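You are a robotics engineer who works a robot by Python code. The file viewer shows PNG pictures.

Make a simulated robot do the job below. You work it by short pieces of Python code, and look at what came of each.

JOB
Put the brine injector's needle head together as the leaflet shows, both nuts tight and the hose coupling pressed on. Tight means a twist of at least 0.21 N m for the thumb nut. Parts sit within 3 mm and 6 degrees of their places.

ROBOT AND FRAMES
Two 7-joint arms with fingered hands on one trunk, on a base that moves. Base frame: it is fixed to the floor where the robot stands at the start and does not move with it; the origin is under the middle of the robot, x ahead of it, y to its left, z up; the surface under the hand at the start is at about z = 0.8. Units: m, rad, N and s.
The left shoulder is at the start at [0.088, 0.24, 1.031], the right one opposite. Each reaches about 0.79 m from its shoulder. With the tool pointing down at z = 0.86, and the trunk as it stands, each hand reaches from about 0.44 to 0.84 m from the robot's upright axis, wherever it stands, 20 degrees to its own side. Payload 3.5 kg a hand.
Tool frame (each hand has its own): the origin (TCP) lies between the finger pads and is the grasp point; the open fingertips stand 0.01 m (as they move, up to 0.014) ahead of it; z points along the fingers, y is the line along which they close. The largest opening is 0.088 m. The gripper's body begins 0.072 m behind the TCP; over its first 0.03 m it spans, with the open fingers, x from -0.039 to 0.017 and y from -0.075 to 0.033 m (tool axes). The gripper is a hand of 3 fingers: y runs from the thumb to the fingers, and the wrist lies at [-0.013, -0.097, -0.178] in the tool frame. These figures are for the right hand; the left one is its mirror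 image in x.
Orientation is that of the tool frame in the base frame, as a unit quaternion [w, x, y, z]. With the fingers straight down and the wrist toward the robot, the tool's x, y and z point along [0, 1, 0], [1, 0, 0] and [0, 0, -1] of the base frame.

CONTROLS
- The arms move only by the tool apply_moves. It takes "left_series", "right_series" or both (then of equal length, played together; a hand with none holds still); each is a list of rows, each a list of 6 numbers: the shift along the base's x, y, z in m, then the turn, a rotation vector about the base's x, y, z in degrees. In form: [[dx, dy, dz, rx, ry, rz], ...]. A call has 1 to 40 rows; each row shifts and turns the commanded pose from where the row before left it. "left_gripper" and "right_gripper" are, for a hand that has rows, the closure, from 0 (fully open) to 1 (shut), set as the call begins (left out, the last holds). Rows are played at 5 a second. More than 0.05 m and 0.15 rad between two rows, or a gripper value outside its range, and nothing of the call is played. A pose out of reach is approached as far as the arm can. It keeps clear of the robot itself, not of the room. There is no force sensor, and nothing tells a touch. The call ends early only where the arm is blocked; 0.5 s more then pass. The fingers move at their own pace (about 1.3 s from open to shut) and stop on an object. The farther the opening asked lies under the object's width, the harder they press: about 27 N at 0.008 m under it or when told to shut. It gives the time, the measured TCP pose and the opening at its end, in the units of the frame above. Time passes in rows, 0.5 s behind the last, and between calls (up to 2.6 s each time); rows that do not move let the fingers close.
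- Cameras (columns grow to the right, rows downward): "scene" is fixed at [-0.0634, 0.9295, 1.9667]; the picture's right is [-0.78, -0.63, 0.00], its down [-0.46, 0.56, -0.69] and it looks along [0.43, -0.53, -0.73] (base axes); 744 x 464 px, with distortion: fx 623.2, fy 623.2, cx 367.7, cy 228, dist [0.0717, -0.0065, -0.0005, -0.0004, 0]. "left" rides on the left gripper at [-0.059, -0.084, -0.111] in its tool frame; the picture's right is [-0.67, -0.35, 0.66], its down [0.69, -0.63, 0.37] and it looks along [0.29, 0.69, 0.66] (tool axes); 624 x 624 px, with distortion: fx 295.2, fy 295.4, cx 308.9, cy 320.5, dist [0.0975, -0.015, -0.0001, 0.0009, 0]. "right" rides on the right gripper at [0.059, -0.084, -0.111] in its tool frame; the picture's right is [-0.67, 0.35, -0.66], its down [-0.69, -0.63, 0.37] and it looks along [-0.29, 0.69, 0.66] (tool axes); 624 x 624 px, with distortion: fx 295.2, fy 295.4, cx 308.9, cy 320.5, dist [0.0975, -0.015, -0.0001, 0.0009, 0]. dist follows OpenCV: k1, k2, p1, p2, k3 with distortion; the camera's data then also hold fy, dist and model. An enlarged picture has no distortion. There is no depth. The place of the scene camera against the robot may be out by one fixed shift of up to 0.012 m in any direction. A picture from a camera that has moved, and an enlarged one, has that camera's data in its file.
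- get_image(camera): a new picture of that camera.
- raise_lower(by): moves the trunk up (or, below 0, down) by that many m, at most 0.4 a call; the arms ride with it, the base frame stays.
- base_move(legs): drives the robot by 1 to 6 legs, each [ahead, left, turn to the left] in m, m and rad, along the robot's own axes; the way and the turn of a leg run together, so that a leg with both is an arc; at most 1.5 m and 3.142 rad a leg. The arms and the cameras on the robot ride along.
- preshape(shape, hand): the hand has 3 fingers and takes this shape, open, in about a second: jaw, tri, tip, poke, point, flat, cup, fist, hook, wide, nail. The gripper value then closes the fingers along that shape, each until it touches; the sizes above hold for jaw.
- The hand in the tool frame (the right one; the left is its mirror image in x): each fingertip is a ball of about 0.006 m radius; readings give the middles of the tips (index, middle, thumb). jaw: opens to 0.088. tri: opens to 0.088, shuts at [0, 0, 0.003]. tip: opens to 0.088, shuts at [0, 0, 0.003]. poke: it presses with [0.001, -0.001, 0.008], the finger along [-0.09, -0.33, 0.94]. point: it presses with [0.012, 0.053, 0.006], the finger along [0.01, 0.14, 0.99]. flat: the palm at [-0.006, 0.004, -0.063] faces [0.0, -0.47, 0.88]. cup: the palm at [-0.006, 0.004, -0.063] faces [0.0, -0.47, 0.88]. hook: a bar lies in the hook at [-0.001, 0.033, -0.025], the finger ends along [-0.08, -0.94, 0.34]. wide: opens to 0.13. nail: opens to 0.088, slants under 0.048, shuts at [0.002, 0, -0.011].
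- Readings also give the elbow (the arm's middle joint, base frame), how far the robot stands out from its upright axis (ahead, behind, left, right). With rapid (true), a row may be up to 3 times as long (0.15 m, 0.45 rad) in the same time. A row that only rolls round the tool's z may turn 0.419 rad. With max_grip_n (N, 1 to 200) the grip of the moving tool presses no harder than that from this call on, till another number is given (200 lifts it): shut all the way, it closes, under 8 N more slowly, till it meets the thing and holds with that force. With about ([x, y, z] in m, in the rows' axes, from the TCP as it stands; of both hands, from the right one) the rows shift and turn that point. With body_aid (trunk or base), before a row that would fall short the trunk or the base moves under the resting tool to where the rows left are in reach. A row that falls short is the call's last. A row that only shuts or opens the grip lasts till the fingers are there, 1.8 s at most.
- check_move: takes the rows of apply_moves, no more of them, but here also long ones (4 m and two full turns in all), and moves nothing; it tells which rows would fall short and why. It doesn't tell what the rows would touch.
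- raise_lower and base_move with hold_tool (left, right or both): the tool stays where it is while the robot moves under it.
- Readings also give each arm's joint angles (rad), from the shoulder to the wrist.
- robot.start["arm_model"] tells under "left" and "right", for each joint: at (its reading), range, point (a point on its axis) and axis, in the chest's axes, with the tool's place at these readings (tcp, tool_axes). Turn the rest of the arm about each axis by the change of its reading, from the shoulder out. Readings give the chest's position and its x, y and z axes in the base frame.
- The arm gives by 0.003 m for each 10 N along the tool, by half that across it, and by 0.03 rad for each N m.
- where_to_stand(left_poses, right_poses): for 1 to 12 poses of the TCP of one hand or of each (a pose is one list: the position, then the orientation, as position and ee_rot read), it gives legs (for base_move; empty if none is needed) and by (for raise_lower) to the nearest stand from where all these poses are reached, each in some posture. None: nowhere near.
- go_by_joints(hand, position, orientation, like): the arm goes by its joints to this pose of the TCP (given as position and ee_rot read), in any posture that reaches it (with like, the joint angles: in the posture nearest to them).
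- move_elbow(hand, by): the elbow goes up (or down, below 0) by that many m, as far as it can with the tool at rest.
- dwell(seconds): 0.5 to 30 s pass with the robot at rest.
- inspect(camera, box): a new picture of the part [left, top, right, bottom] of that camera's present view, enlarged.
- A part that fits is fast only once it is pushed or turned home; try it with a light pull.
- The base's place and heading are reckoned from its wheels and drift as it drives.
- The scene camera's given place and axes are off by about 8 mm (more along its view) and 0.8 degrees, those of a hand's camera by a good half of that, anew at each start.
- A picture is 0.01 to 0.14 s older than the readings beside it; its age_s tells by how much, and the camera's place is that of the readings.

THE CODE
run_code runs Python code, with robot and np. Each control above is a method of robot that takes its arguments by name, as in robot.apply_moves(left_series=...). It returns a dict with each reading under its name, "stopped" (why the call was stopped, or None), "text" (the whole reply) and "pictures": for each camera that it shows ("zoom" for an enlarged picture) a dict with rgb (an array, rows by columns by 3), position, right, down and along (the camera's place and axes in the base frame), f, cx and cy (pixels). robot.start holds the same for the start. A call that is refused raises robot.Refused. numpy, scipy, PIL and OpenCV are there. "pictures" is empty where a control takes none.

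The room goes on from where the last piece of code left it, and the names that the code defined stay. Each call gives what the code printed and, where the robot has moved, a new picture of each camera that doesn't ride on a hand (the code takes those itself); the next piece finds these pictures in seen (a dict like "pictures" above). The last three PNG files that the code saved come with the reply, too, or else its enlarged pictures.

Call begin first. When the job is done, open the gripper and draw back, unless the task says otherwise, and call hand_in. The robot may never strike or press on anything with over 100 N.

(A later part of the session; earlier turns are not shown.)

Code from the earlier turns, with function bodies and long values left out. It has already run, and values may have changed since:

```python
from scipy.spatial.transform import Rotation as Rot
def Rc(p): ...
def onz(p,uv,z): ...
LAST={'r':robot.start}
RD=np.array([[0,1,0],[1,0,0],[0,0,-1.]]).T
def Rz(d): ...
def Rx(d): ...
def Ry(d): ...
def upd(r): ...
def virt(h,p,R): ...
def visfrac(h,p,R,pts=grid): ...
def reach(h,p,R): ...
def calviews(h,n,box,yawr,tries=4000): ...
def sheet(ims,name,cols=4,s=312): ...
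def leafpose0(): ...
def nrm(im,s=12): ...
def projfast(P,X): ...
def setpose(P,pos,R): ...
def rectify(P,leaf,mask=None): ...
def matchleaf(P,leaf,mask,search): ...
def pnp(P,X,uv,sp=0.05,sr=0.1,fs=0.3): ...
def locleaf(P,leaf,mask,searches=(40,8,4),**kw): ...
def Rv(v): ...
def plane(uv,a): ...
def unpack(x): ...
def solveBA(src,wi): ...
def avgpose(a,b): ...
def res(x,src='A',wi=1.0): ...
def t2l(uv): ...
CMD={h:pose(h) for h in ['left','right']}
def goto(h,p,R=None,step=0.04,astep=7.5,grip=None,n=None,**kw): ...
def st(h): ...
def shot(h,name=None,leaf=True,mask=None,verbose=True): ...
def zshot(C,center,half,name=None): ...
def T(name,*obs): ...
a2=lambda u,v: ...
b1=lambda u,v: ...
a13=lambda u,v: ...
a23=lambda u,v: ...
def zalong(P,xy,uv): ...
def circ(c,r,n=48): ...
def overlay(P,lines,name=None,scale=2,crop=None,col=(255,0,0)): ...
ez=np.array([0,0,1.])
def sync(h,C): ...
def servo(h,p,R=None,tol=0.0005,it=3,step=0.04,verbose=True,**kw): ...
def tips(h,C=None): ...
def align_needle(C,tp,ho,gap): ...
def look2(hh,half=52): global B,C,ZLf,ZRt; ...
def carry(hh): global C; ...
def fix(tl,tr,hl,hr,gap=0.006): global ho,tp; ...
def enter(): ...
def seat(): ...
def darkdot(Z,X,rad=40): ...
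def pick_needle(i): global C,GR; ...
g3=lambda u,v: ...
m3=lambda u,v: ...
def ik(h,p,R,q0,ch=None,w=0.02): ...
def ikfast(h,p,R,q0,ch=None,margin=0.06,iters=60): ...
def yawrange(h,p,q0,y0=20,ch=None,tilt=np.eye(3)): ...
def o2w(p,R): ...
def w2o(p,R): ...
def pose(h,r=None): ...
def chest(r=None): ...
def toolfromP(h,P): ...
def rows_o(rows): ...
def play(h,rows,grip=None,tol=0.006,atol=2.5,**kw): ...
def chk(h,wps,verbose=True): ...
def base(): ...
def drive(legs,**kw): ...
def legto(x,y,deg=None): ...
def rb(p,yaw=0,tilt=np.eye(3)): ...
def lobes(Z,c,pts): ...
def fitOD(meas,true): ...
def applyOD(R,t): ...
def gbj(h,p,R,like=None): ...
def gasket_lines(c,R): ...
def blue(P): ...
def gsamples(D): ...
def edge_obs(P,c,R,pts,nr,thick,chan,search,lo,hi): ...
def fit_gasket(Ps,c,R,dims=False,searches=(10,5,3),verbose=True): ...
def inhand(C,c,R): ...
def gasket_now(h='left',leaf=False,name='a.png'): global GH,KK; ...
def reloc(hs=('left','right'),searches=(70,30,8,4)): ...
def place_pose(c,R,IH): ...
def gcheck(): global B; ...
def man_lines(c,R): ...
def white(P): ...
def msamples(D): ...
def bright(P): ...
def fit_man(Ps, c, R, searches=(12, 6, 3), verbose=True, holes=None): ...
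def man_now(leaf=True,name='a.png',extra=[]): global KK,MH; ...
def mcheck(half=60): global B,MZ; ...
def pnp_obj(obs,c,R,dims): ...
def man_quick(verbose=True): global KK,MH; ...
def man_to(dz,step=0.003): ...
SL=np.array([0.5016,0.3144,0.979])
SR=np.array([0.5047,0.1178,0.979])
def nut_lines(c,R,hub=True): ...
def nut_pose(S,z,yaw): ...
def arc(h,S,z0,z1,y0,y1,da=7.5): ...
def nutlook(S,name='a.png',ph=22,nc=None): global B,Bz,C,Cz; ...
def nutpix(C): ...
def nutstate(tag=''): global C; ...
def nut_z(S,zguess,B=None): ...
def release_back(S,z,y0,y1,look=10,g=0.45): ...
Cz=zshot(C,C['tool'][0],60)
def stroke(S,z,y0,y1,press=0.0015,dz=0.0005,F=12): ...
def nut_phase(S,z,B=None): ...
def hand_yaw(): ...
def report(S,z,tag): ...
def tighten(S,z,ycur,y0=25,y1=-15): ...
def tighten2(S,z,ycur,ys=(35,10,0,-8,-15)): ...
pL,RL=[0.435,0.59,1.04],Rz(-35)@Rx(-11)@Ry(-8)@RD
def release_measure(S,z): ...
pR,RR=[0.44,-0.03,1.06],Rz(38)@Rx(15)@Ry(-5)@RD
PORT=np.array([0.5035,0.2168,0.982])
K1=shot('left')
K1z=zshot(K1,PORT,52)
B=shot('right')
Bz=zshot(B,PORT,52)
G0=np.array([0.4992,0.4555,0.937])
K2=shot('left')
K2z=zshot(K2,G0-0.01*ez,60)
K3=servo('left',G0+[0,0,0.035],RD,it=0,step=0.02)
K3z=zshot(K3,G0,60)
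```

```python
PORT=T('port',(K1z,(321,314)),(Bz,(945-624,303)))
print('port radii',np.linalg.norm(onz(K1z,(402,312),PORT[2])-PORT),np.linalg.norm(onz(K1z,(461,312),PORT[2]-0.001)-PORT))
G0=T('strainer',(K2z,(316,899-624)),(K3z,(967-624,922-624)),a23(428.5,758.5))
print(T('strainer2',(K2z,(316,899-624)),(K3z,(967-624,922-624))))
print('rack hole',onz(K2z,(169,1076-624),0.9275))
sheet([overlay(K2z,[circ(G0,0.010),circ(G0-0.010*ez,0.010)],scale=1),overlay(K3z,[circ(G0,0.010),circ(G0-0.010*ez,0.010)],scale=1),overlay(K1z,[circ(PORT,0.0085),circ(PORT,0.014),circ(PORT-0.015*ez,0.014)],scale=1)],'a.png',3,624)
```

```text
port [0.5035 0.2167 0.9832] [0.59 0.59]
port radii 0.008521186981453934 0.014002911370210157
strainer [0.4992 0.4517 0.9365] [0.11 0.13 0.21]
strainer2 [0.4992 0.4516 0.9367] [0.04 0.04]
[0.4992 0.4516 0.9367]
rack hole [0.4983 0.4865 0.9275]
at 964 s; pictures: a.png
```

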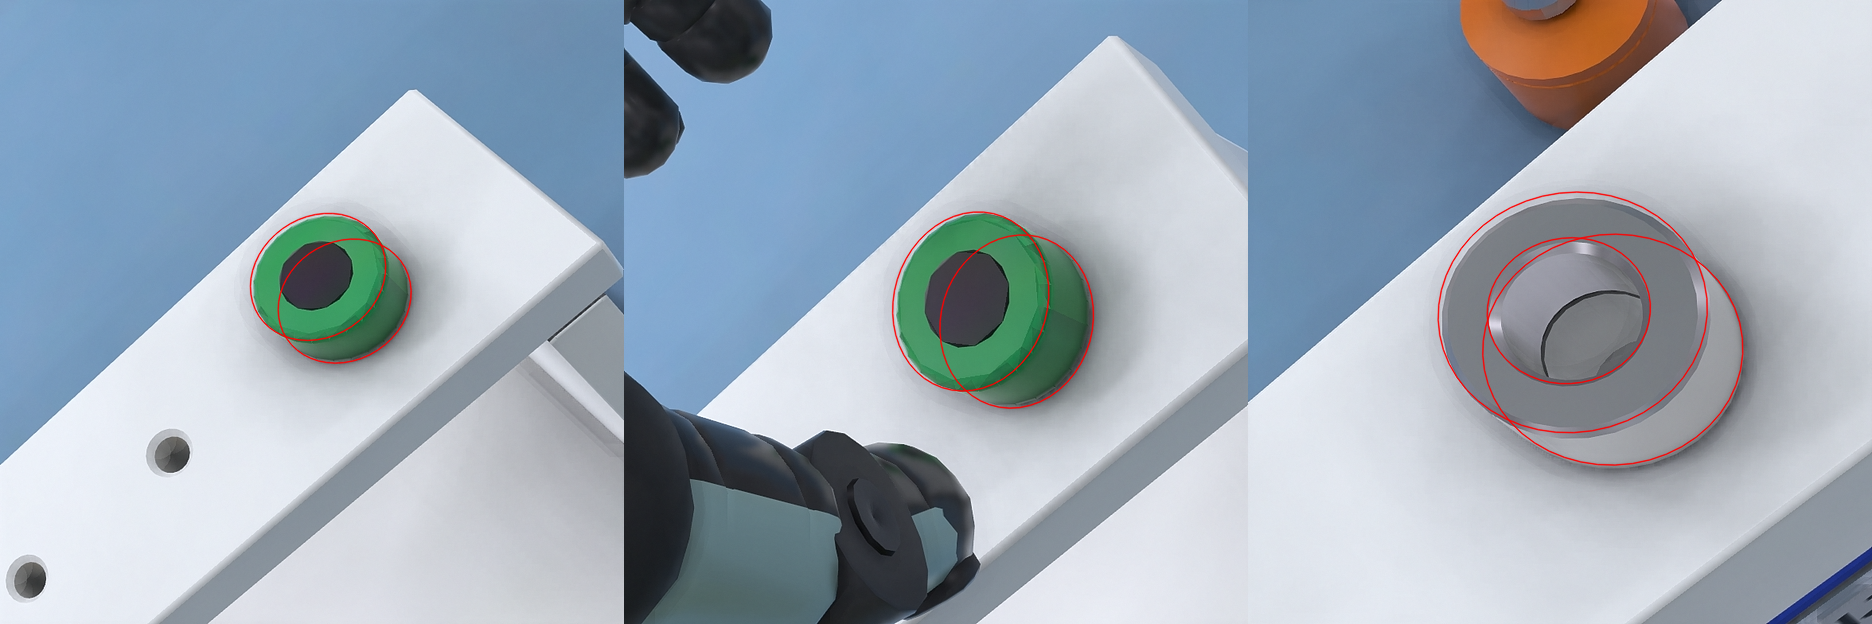

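```python
C=servo('left',G0+[-0.0003,-0.0003,0.015],RD,it=1,step=0.01)
goto('left',[G0[0]-0.0003,G0[1]-0.0003,0.9372],RD,step=0.004)
C=shot('left'); Za=zshot(C,G0,60)
r=play('left',[[0]*6]*2,1.0,max_grip_n=10); st('left'); print(r['left_fingertips'])
C=shot('left'); Zb=zshot(C,G0,60); SH=C['tool'][1].T@(G0-C['tool'][0]); print(SH*1000)
goto('left',CMD['left'][0]+[0,0,0.012],step=0.003)
C=shot('left'); Zc=zshot(C,G0+0.012*ez,60); st('left')
sheet([Za['rgb'],Zb['rgb'],Zc['rgb']],'a.png',3,624)
```

```text
servo True [-0.23 -0.98  0.95] [ 0.1   0.16 -0.22]
  servo True [ 0.29  0.88 -0.73] [-0.29 -0.09  0.29]
 leaf 57 0.04 vis-meas [ 0.29 -0.34 -0.8 ] vis-cmd [-0.23 -0.65  0.61] [-0.26 -0.08  0.3 ]
left p [0.4995 0.451  0.9394] rv [-0.32 -0.17  0.38] meas-cmd mm [ 0.5 -0.4  2.2] [-0.32 -0.17  0.38] w 0.014 q [1.723, 1.522, -1.19, 2.22, 1.679, -1.518, 1.649]
[[-0.0066, 0.011, 0.0028], [0.0082, 0.0117, 0.0028], [-0.0002, -0.014, 0.0015]]
 leaf 58 0.04 vis-meas [ 0.4  -0.24 -0.9 ] vis-cmd [-0.14 -0.65  0.73] [-0.28 -0.13  0.27]
[0.959  0.4373 1.4197]
 leaf 65 0.04 vis-meas [ 0.93 -0.84  0.16] vis-cmd [-0.   -0.35 -0.18] [-0.26 -0.11  0.29]
left p [0.4978 0.4516 0.9491] rv [-0.16 -0.17  0.38] meas-cmd mm [-1.1  0.2 -0.1] [-0.16 -0.17  0.38] w 0.0137 q [1.747, 1.525, -1.182, 2.21, 1.719, -1.539, 1.641]
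at 971 s; pictures: scene, a.png
```

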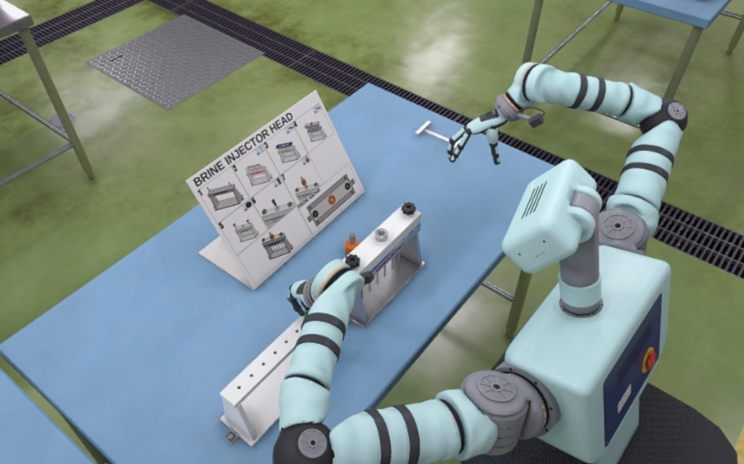

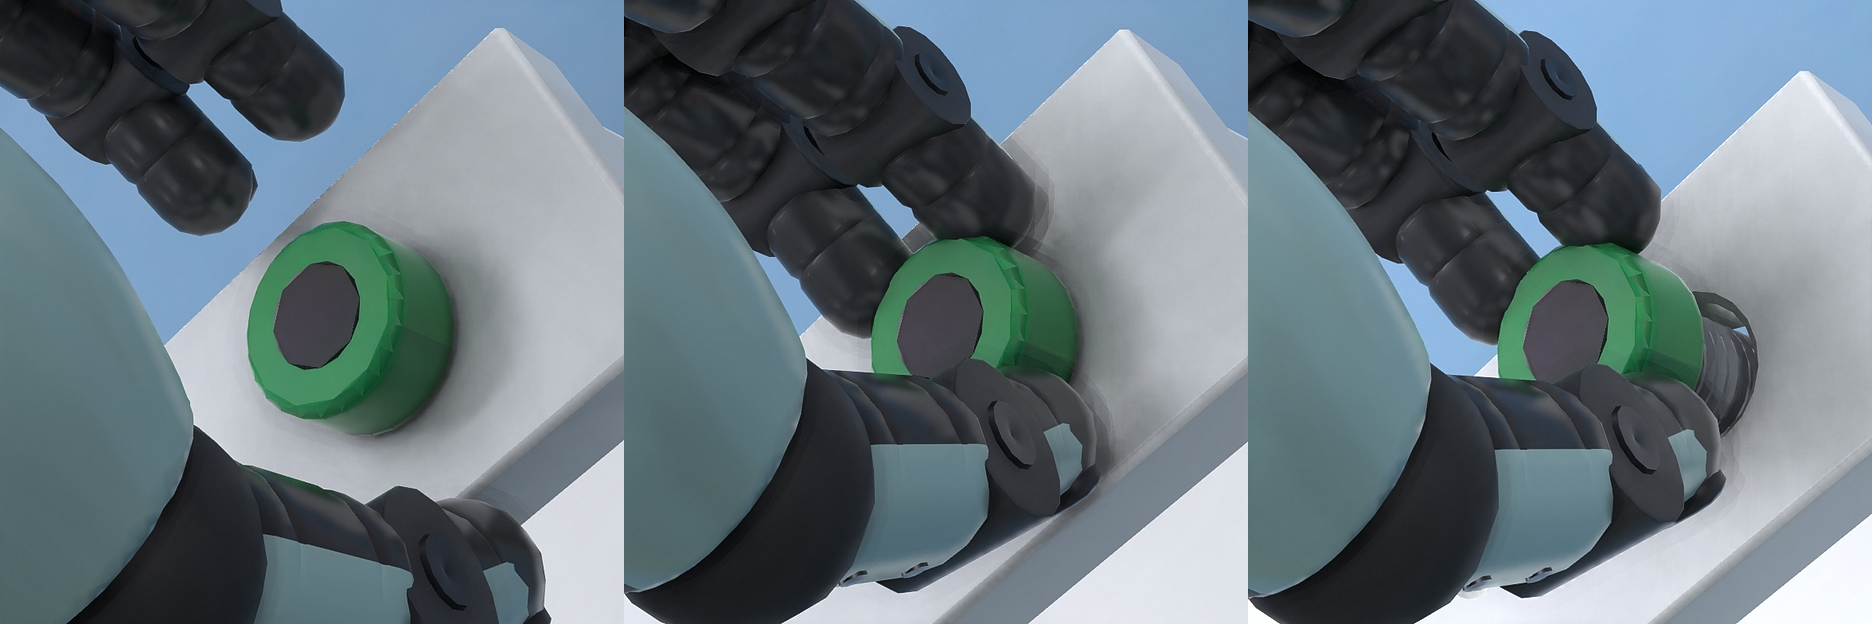

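```python
goto('left',CMD['left'][0]+[0,0,0.035],step=0.005)
C=shot('left'); Za=zshot(C,(345,390),60); print(LAST['r']['left_width'])
upd(robot.dwell(seconds=3))
C=shot('left'); Zb=zshot(C,(345,390),60); print(LAST['r']['left_width'])
B=shot('right'); Zc=zshot(B,C['tool'][0]-0.01*ez,52)
sheet([Za['rgb'],Zb['rgb'],Zc['rgb']],'a.png',3,624)
```

```text
leaf 75 0.04 vis-meas [ 0.65 -0.96 -0.51] vis-cmd [ 0.21 -0.45  0.36] [-0.29 -0.09  0.31]
0.0122
 leaf 75 0.04 vis-meas [ 0.54 -1.04 -0.5 ] vis-cmd [-0.31 -0.7   0.65] [-0.27 -0.11  0.31]
0.0119
 leaf 103 0.07 vis-meas [-0.25 -0.57 -0.77] vis-cmd [-1.1  -0.34 -1.28] [-0.32 -0.17 -0.37]
at 976 s; pictures: scene, a.png
```

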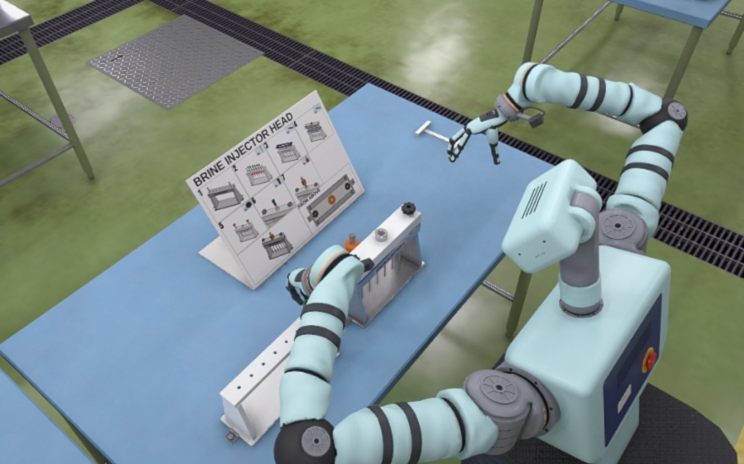

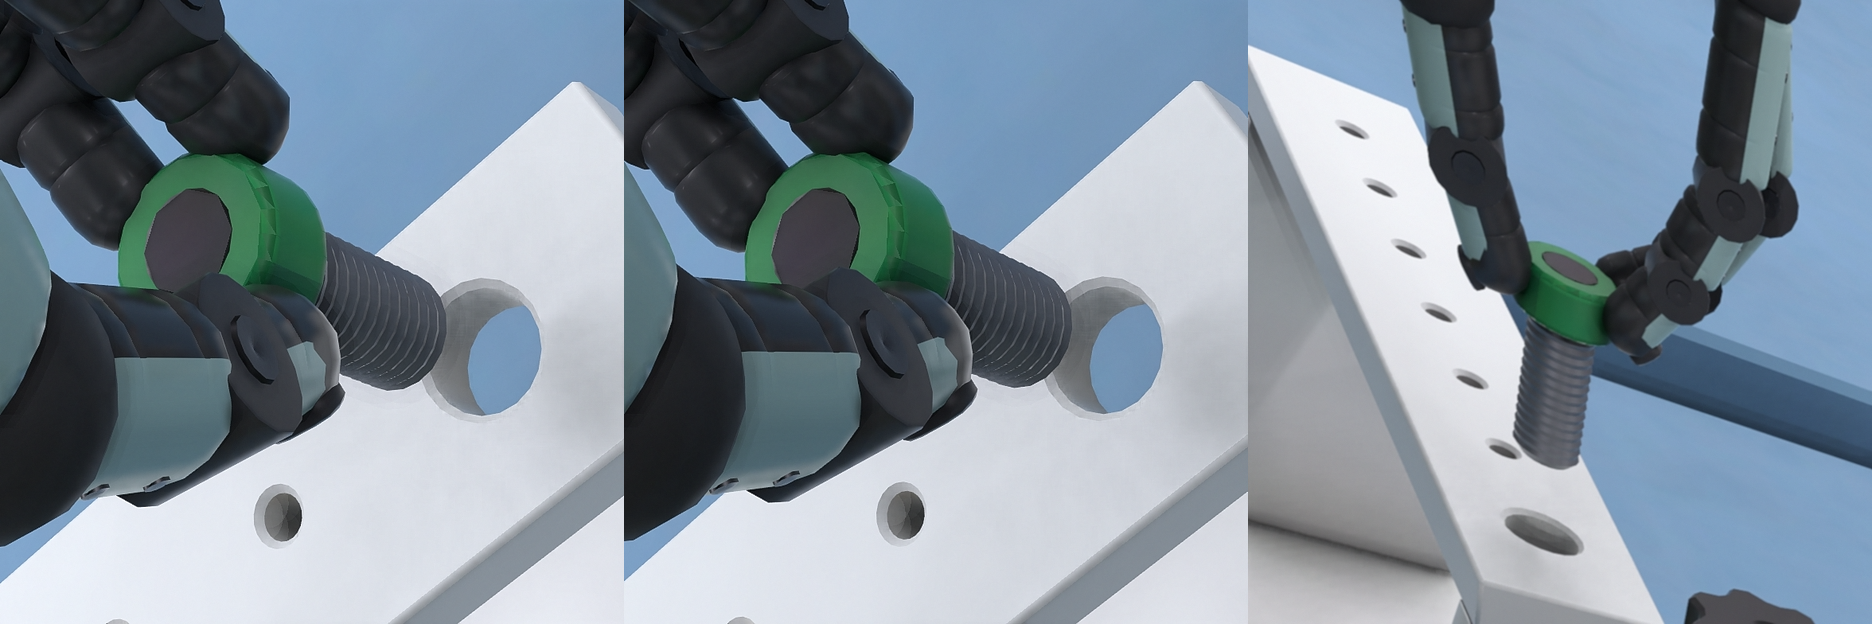

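```python
sync('left',C)
goto('left',[G0[0],G0[1],1.06],RD,step=0.015)
goto('left',[PORT[0],PORT[1],1.06],RD,step=0.025)
C=servo('left',PORT+[0,0,0.047]-RD@SH,RD,it=1,step=0.01); st('left')
def slook(zc=0.012):
    global C,B,Cz,Bz
    C=shot('left'); B=shot('right',verbose=False); Cz=zshot(C,PORT+zc*ez,60); Bz=zshot(B,PORT+0.02*ez,52)
    pt,Rt=C['tool']; c=pt+Rt@SH; print('cap-port',((c-PORT)*1000).round(1))
    L=[circ(c,0.0055),circ(c-0.038*ez,0.007),circ(PORT,0.0085)]
    sheet([Cz['rgb'],Bz['rgb'],overlay(Cz,L,scale=1),overlay(Bz,L,scale=1)],'a.png',2,624)
slook(0.025)
```

```text
servo True [-1.42 -0.31  0.73] [ 0.33 -0.02 -0.11]
  servo True [ 0.7   0.21 -0.38] [ 0.3  -0.01 -0.11]
left p [0.5047 0.2167 1.0323] rv [ 0.24  0.09 -0.02] meas-cmd mm [0.9 0.7 1. ] [-0.06  0.1   0.09] w 0.0136 q [2.234, 0.794, -1.335, 1.789, 1.997, -1.881, 2.091]
 leaf 104 0.04 vis-meas [-0.85 -0.98 -0.07] vis-cmd [-0.   -0.   -0.01] [-0. -0.  0.]
cap-port [ 0.7  0.2 46.6]
at 982 s; pictures: scene, a.png
```

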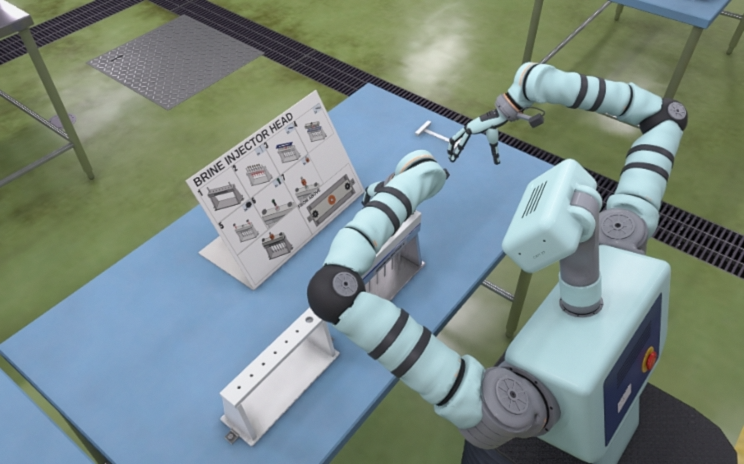

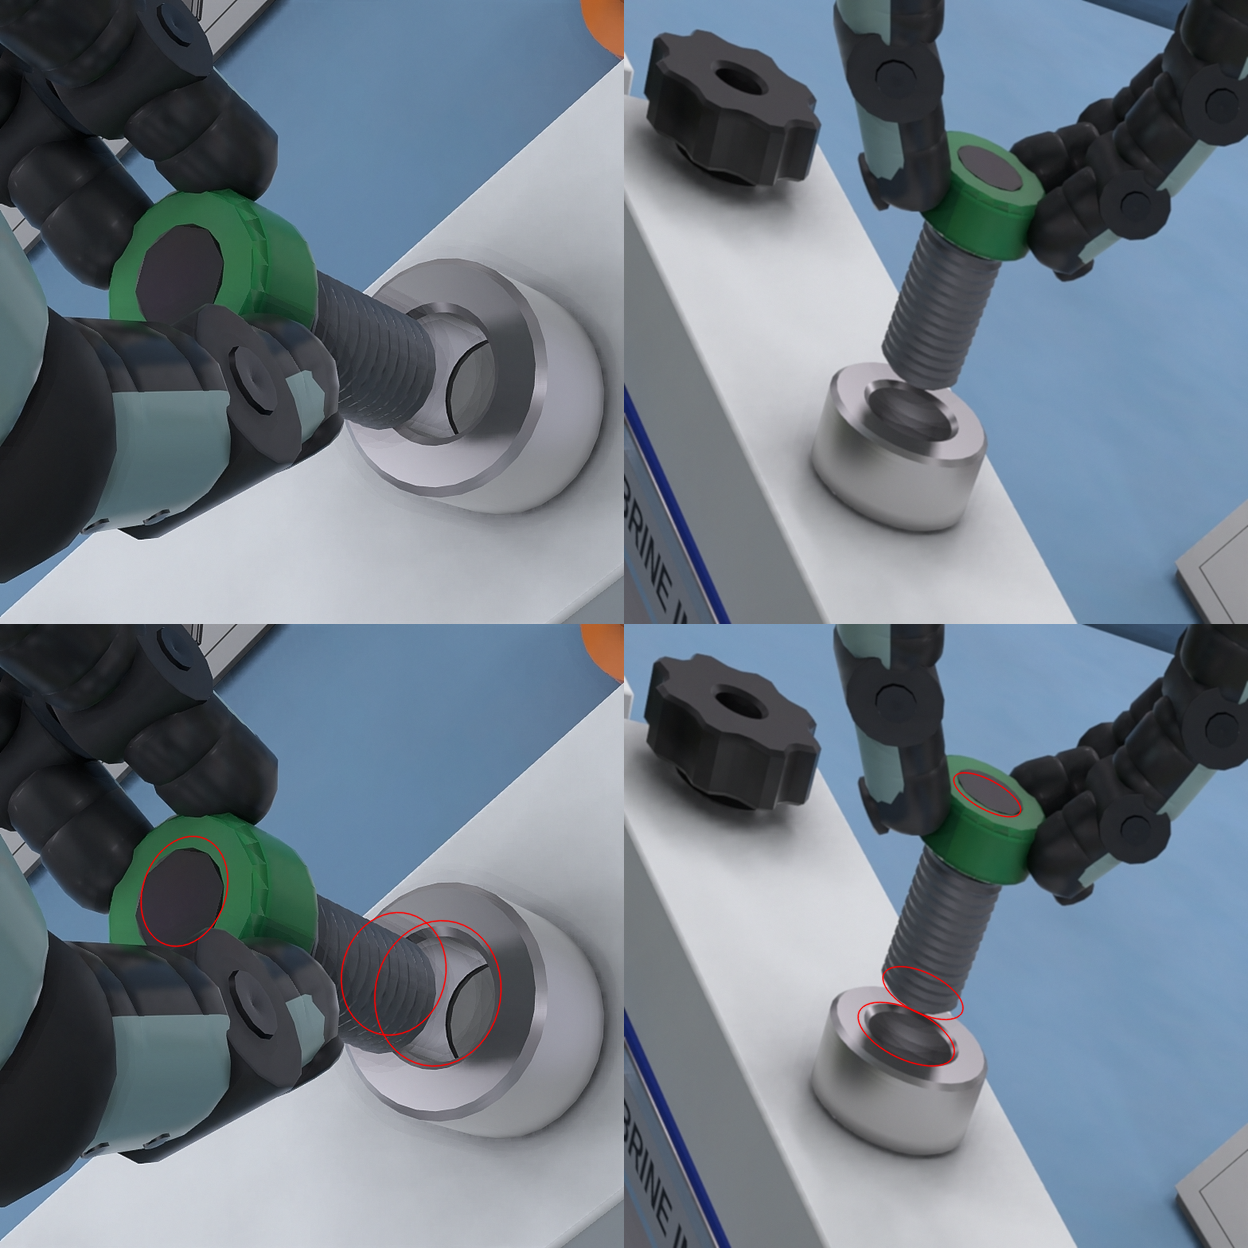

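```python
print(st('left'))
```

```text
left p [0.5047 0.2167 1.0323] rv [ 0.24  0.09 -0.02] meas-cmd mm [0.9 0.7 1. ] [-0.06  0.1   0.09] w 0.0136 q [2.234, 0.794, -1.335, 1.789, 1.997, -1.881, 2.091]
None
at 982 s; pictures: none, as the robot has not moved
```

```python
slook(0.025)
print(CMD['left'][0], C['tool'][0], C['loc'], B['loc'])
```

```text
leaf 104 0.04 vis-meas [-0.86 -0.98 -0.08] vis-cmd [-0.   -0.   -0.02] [ 0. -0.  0.]
cap-port [ 0.7  0.2 46.6]
[0.5038 0.216  1.0313] [0.5038 0.216  1.0312] True True
at 982 s; pictures: a.png
```

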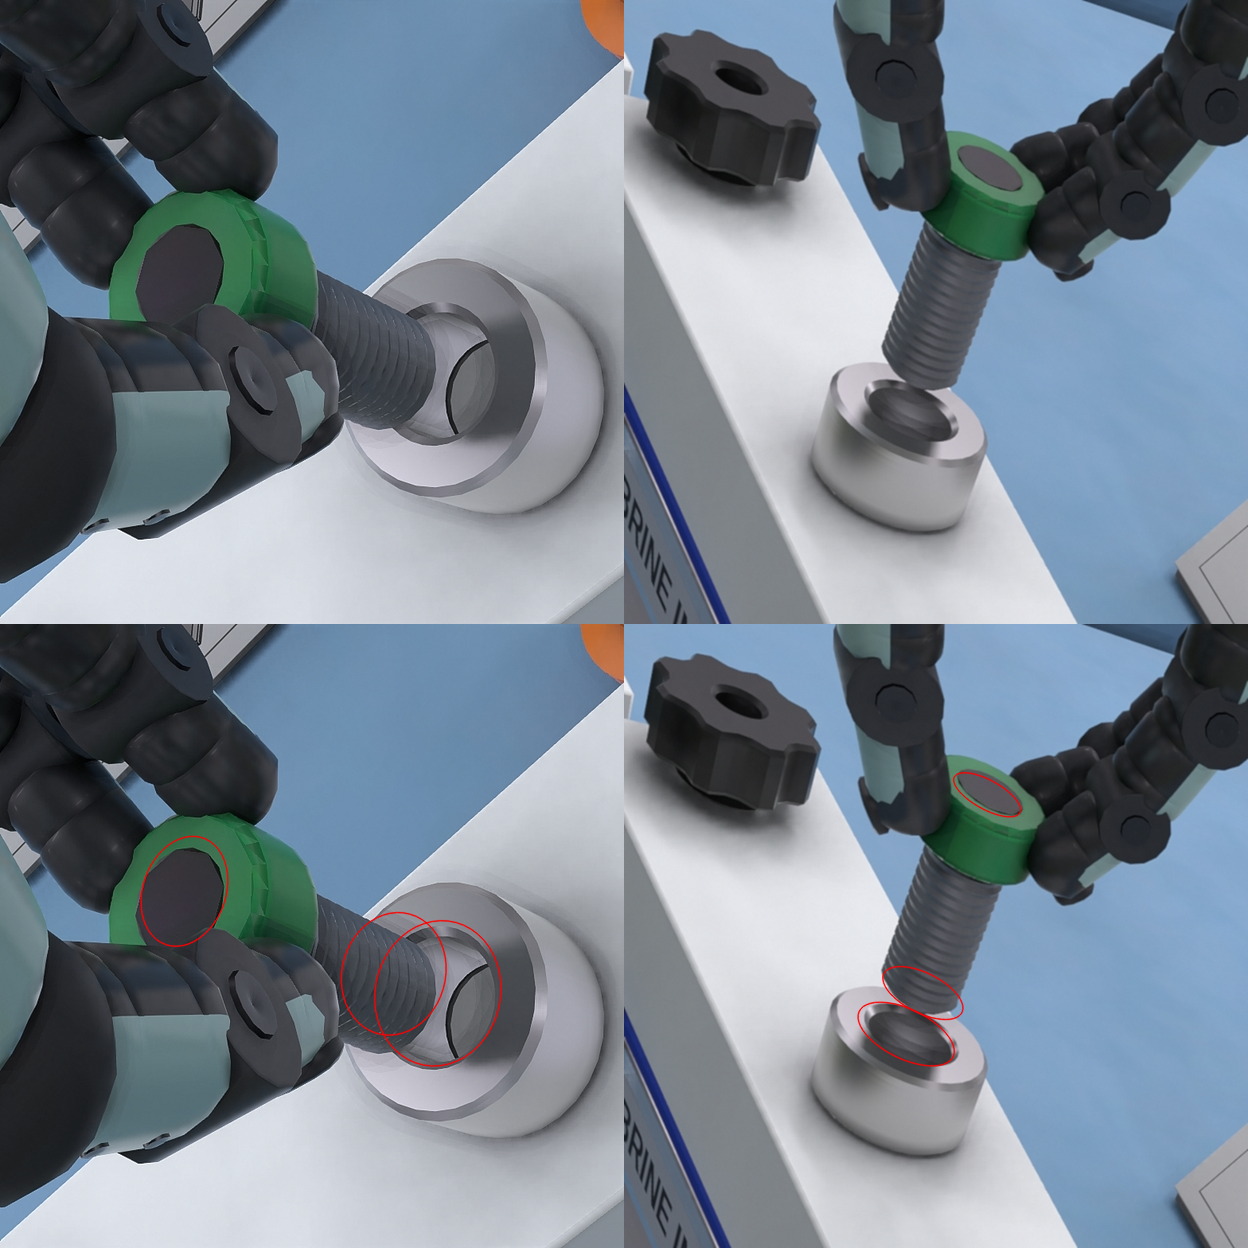

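```python
b=T('bot',(Cz,(388,367)),(Bz,(296,366))); p=T('port',(Cz,(437,374)),(Bz,(286,410))); c=T('cap',(Cz,(180,275)),(Bz,(366,168)))
print((b-p)*1000,(c-p)*1000)
L=[circ(b,0.0065),circ(c,0.0055),circ(p,0.0085),circ(p,0.0135)]
sheet([overlay(Cz,L,scale=1),overlay(Bz,L,scale=1)],'a.png',2,624)
```

```text
bot [0.504  0.2189 0.9908] [0.61 0.61]
port [0.5037 0.2171 0.9828] [0.67 0.67]
cap [0.5045 0.2178 1.0296] [0.58 0.58]
[0.3012 1.81   7.9616] [ 0.824   0.7636 46.7911]
at 982 s; pictures: a.png
```

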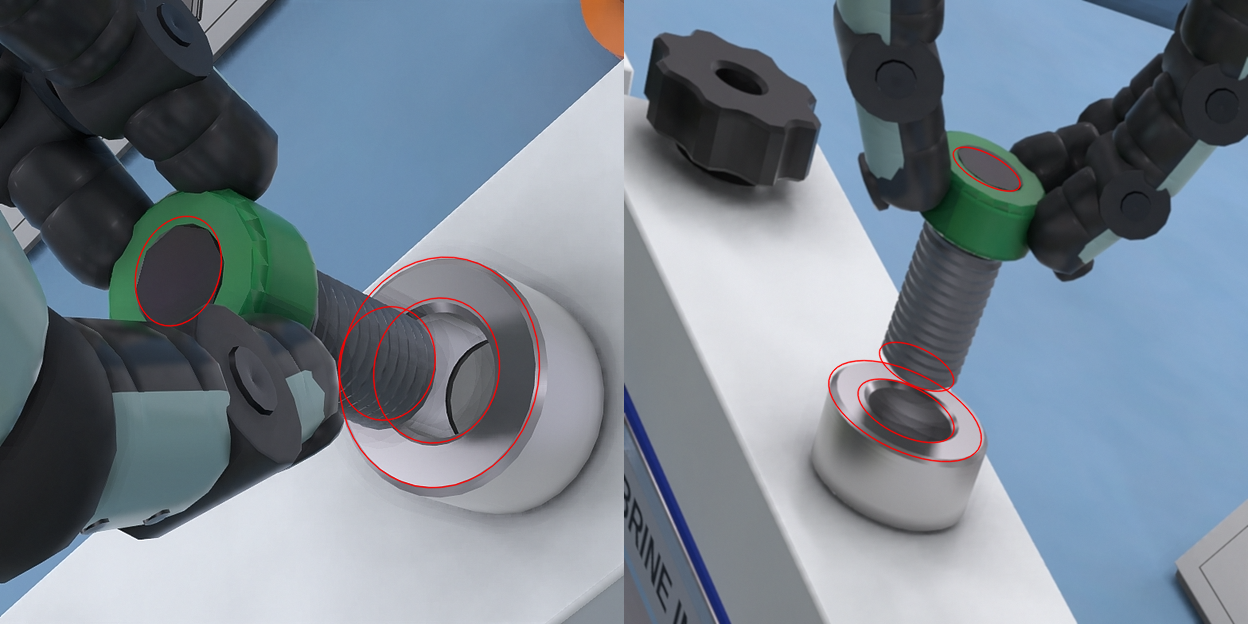

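```python
p0=CMD['left'][0].copy()
goto('left',p0+[-0.0003,-0.0015,-0.0062],step=0.003)
slook(0.02)
```

```text
leaf 105 0.04 vis-meas [ 0.21 -0.98 -0.65] vis-cmd [-0.39  0.51 -0.75] [-0.01 -0.   -0.  ]
cap-port [ 0.  -0.8 39.7]
at 983 s; pictures: scene, a.png
```

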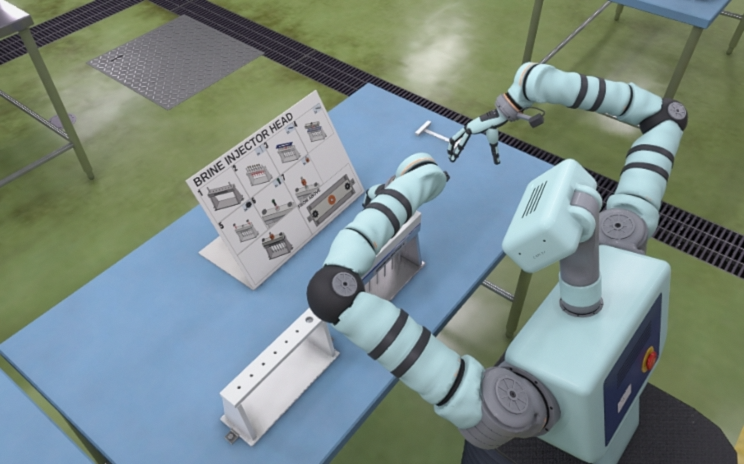

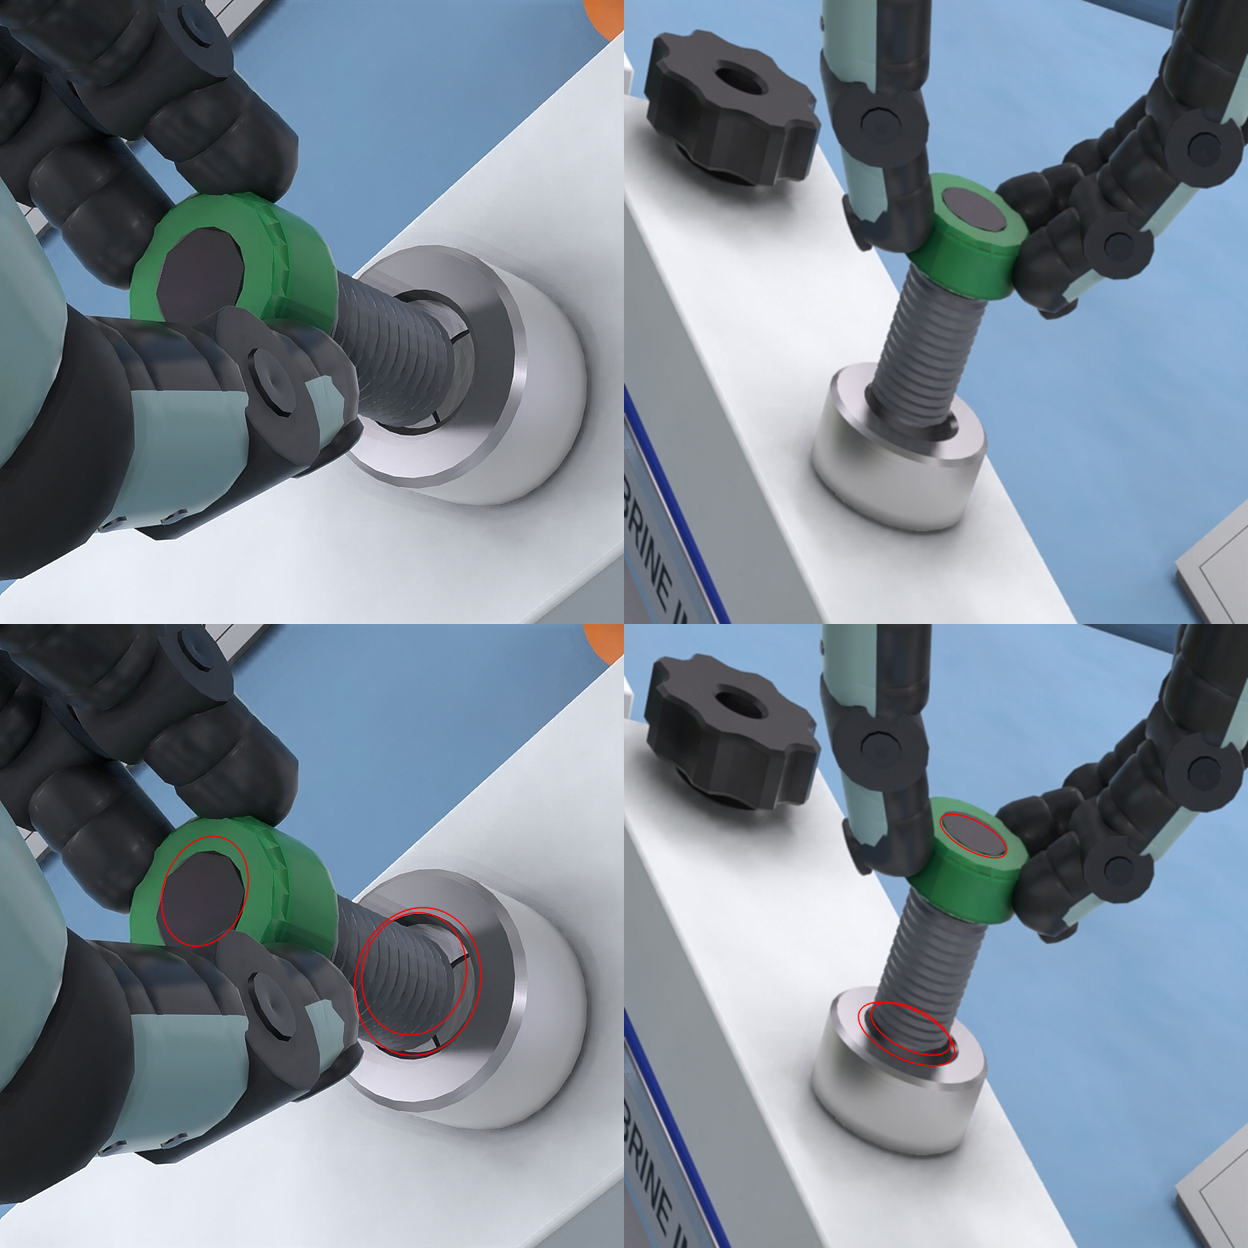

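```python
p0=CMD['left'][0].copy()
goto('left',p0+[0.0003,-0.0006,-0.001],step=0.003)
goto('left',p0+[0.0003,-0.0006,-0.010],step=0.002)
slook(0.015); print(st('left'))
```

```text
leaf 106 0.04 vis-meas [-0.19 -0.55  0.36] vis-cmd [ 0.27  0.65 -1.31] [ 0.02 -0.05 -0.01]
cap-port [ 1.  -1.2 29.1]
left p [0.5047 0.2145 1.0131] rv [ 0.24  0.09 -0.02] meas-cmd mm [ 0.9  0.6 -2. ] [-0.06  0.1   0.09] w 0.0114 q [2.208, 0.785, -1.349, 1.815, 1.955, -1.861, 2.112]
None
at 985 s; pictures: scene, a.png
```

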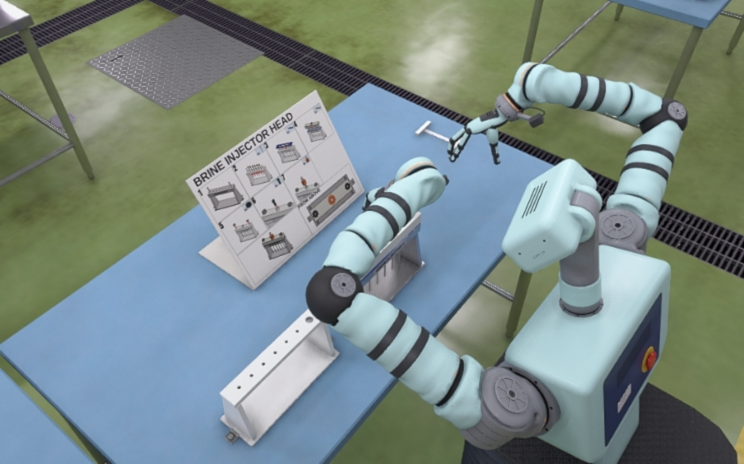

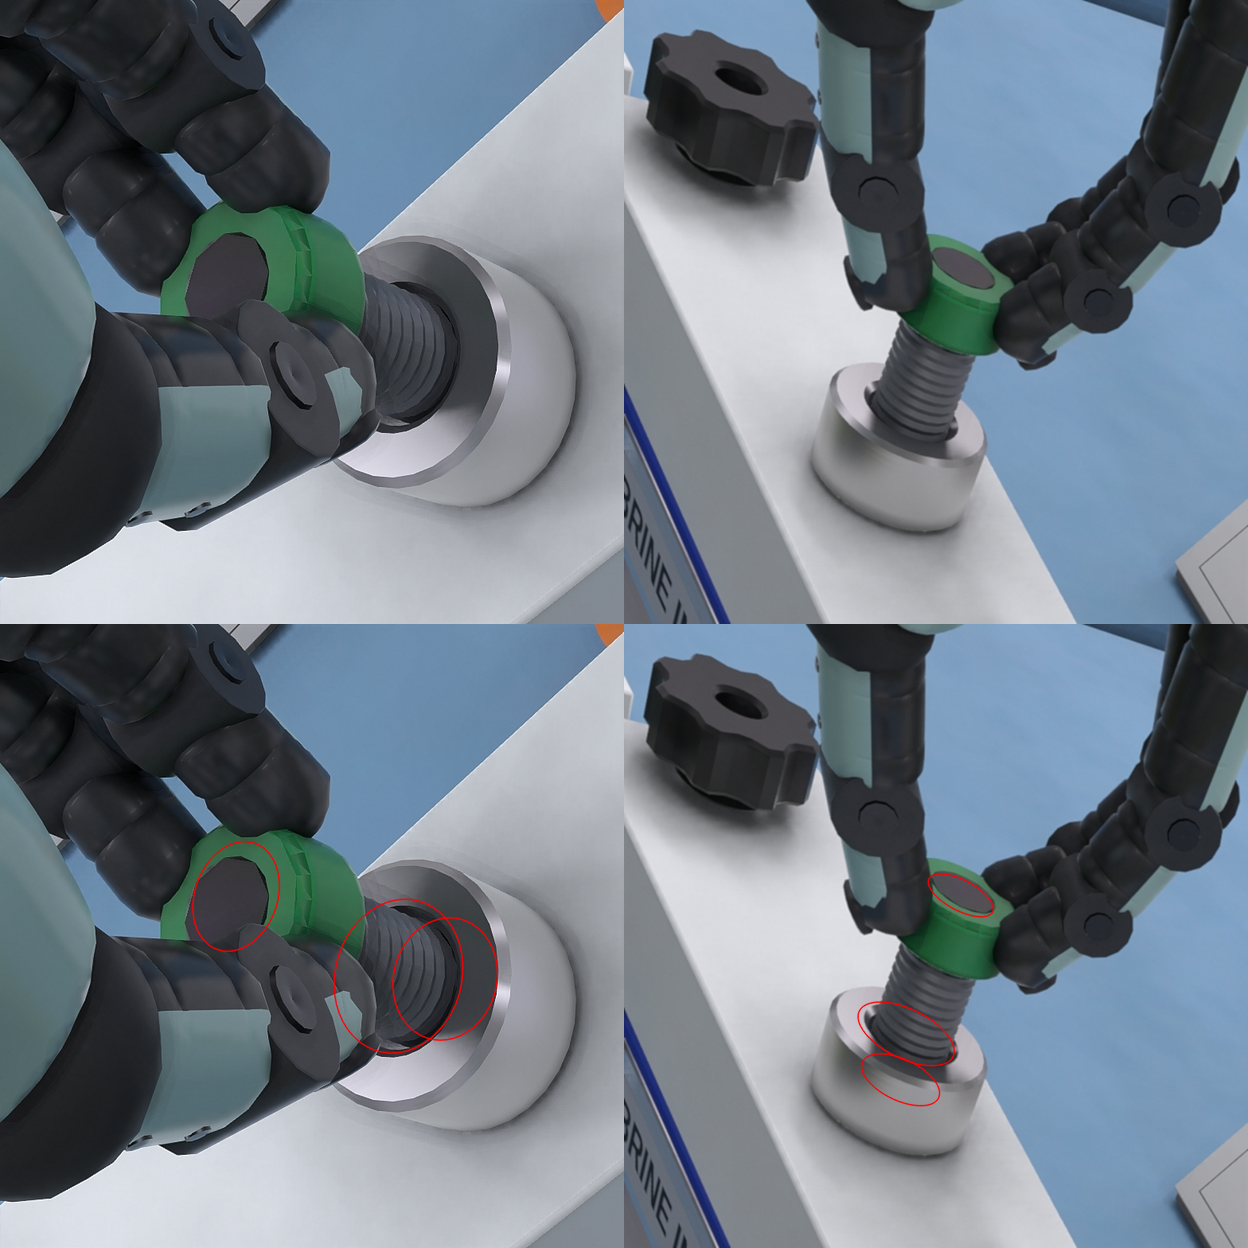

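```python
p0=CMD['left'][0].copy()
goto('left',p0+[-0.0004,0.0004,-0.016],step=0.002)
slook(0.008); print(st('left'))
```

```text
leaf 109 0.03 vis-meas [-0.61 -1.64 -1.13] vis-cmd [-0.02  0.01 -0.7 ] [ 0.02 -0.06 -0.02]
cap-port [ 0.3 -1.5 13.7]
left p [0.5039 0.2153 0.9997] rv [ 0.24  0.09 -0.02] meas-cmd mm [0.5 1.1 0.6] [-0.06  0.1   0.09] w 0.0111 q [2.183, 0.782, -1.363, 1.84, 1.918, -1.843, 2.131]
None
at 987 s; pictures: scene, a.png
```

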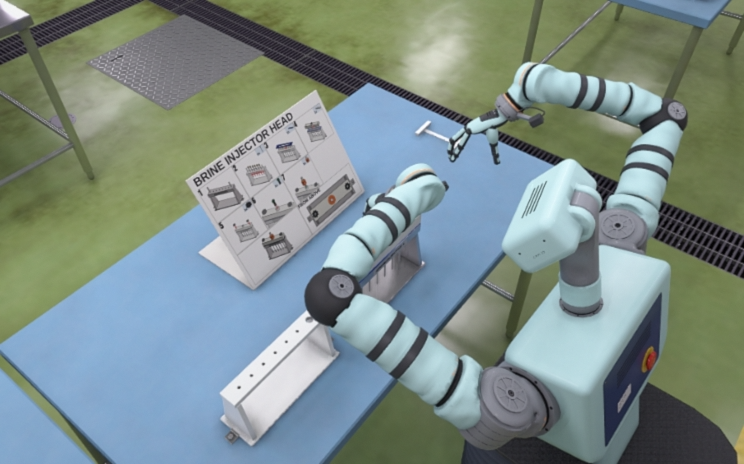

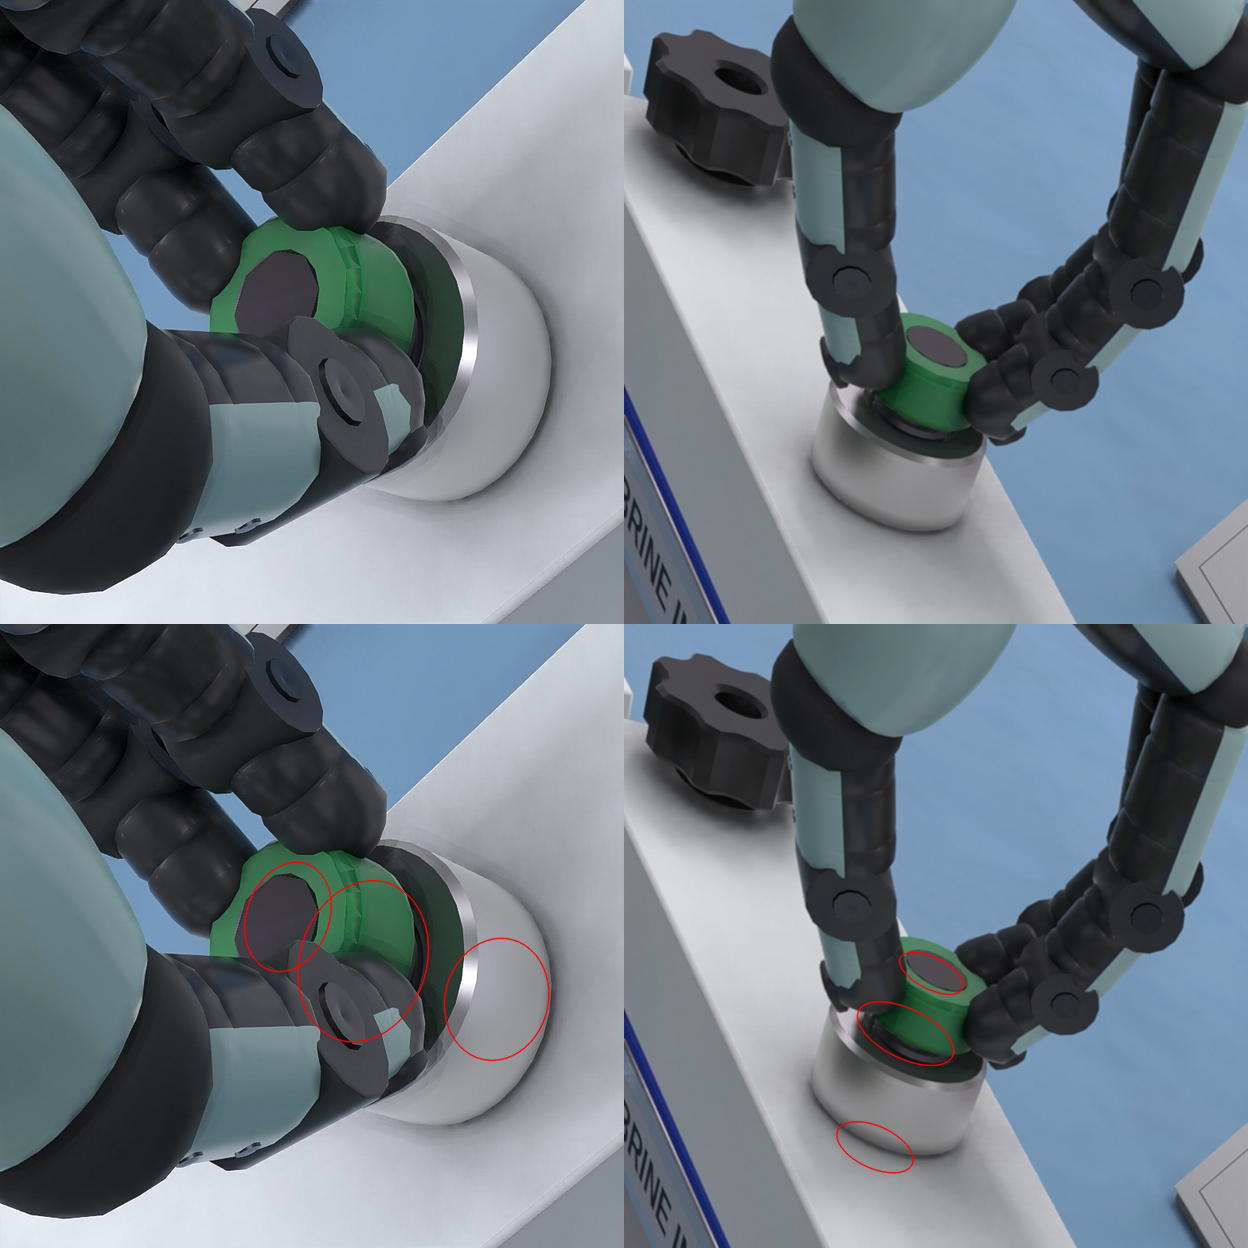

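```python
p0=CMD['left'][0].copy()
goto('left',p0+[-0.0004,0.0006,-0.003],step=0.0015)
play('left',[[0]*6]*3,0.55)
goto('left',CMD['left'][0]+[0,0,0.04],step=0.01)
slook(0.005); print(st('left'))
```

```text
leaf 103 0.04 vis-meas [ 0.22 -0.21 -0.32] vis-cmd [-0.16 -0.68 -1.13] [0.01 0.02 0.  ]
cap-port [-0.3 -1.6 50.3]
left p [0.5024 0.2136 1.0358] rv [ 0.24  0.09 -0.02] meas-cmd mm [-0.6 -1.2 -0.3] [-0.06  0.1   0.09] w 0.0386 q [2.25, 0.791, -1.342, 1.782, 2.007, -1.876, 2.087]
None
at 992 s; pictures: scene, a.png
```

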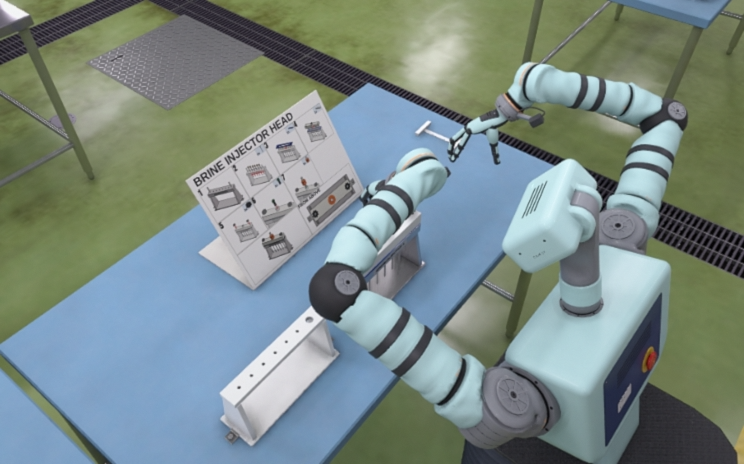

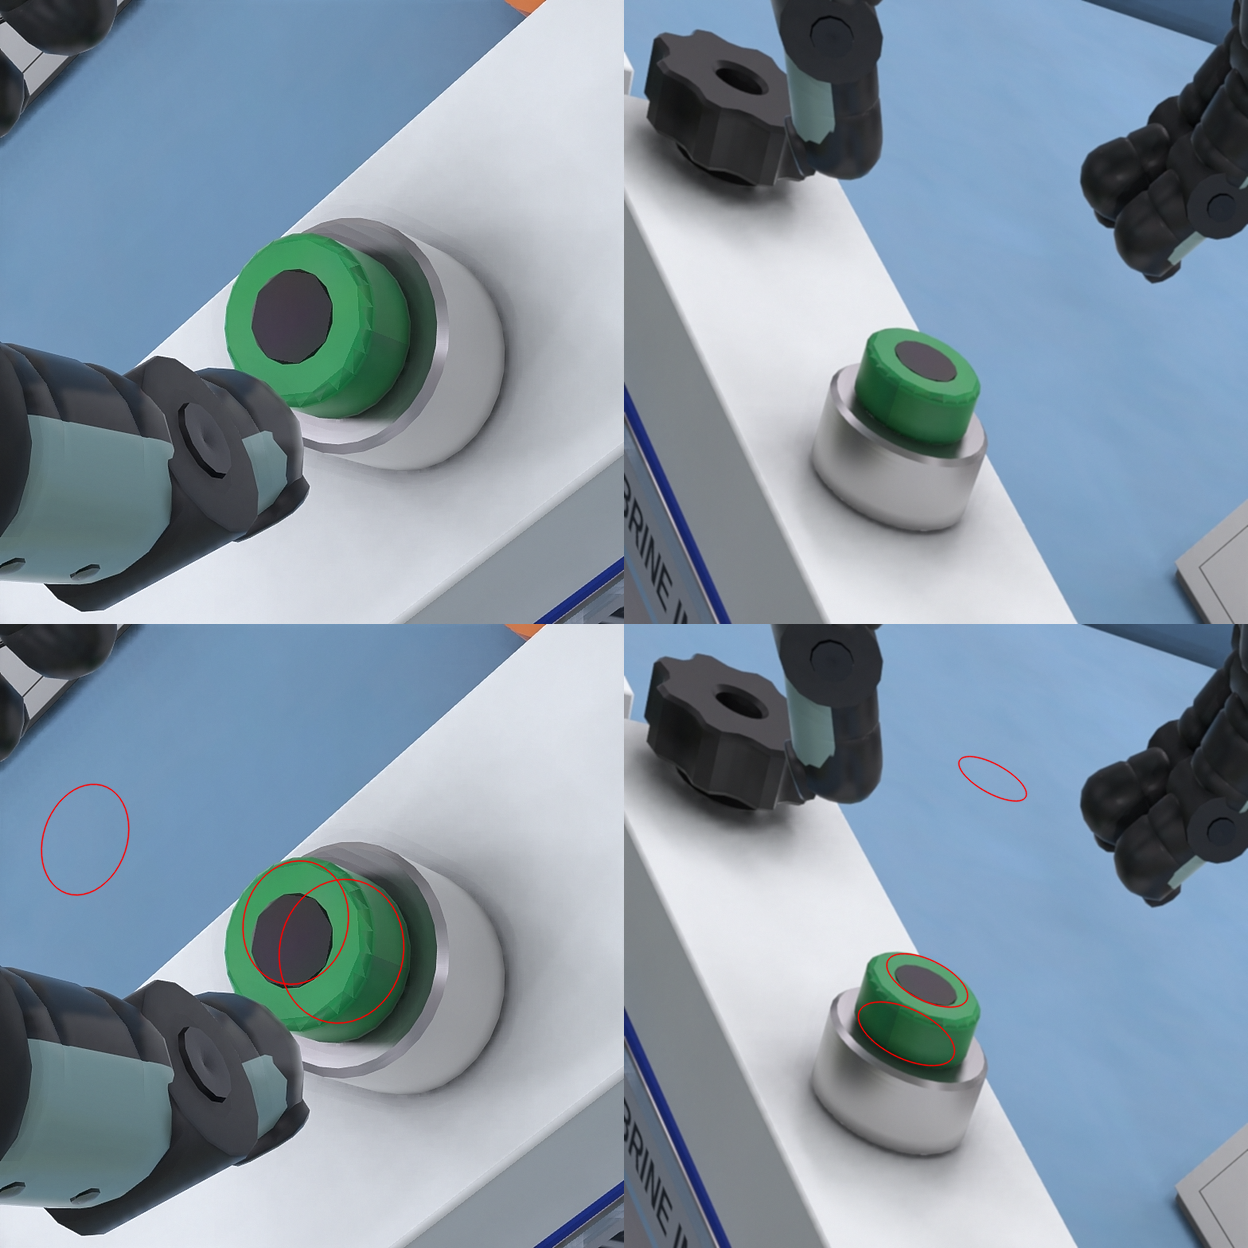

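```python
c=T('cap',(Cz,(293,317)),(Bz,(301,361))); print((c-PORT)*1000)
goto('left',CMD['left'][0]+[0,0,0.02],step=0.02,grip=0.2)
C=shot('left','l.png'); B=shot('right','r.png')
K0=np.array([0.623,0.177,0.835])
Cz=zshot(C,K0,45); Bz=zshot(B,K0,45)
sheet([Cz['rgb'],Bz['rgb']],'a.png',2,624)
```

```text
cap [0.5038 0.2175 0.9927] [0.69 0.69]
[0.2515 0.8082 9.5093]
 leaf 103 0.05 vis-meas [-0.27 -0.78 -0.4 ] vis-cmd [ 0.22 -0.78 -0.33] [-0.    0.09  0.03]
 leaf 103 0.07 vis-meas [-0.88 -0.77 -0.66] vis-cmd [-0.84 -1.31 -1.44] [-0.26 -0.14 -0.35]
at 992 s; pictures: scene, l.png, r.png, a.png
```

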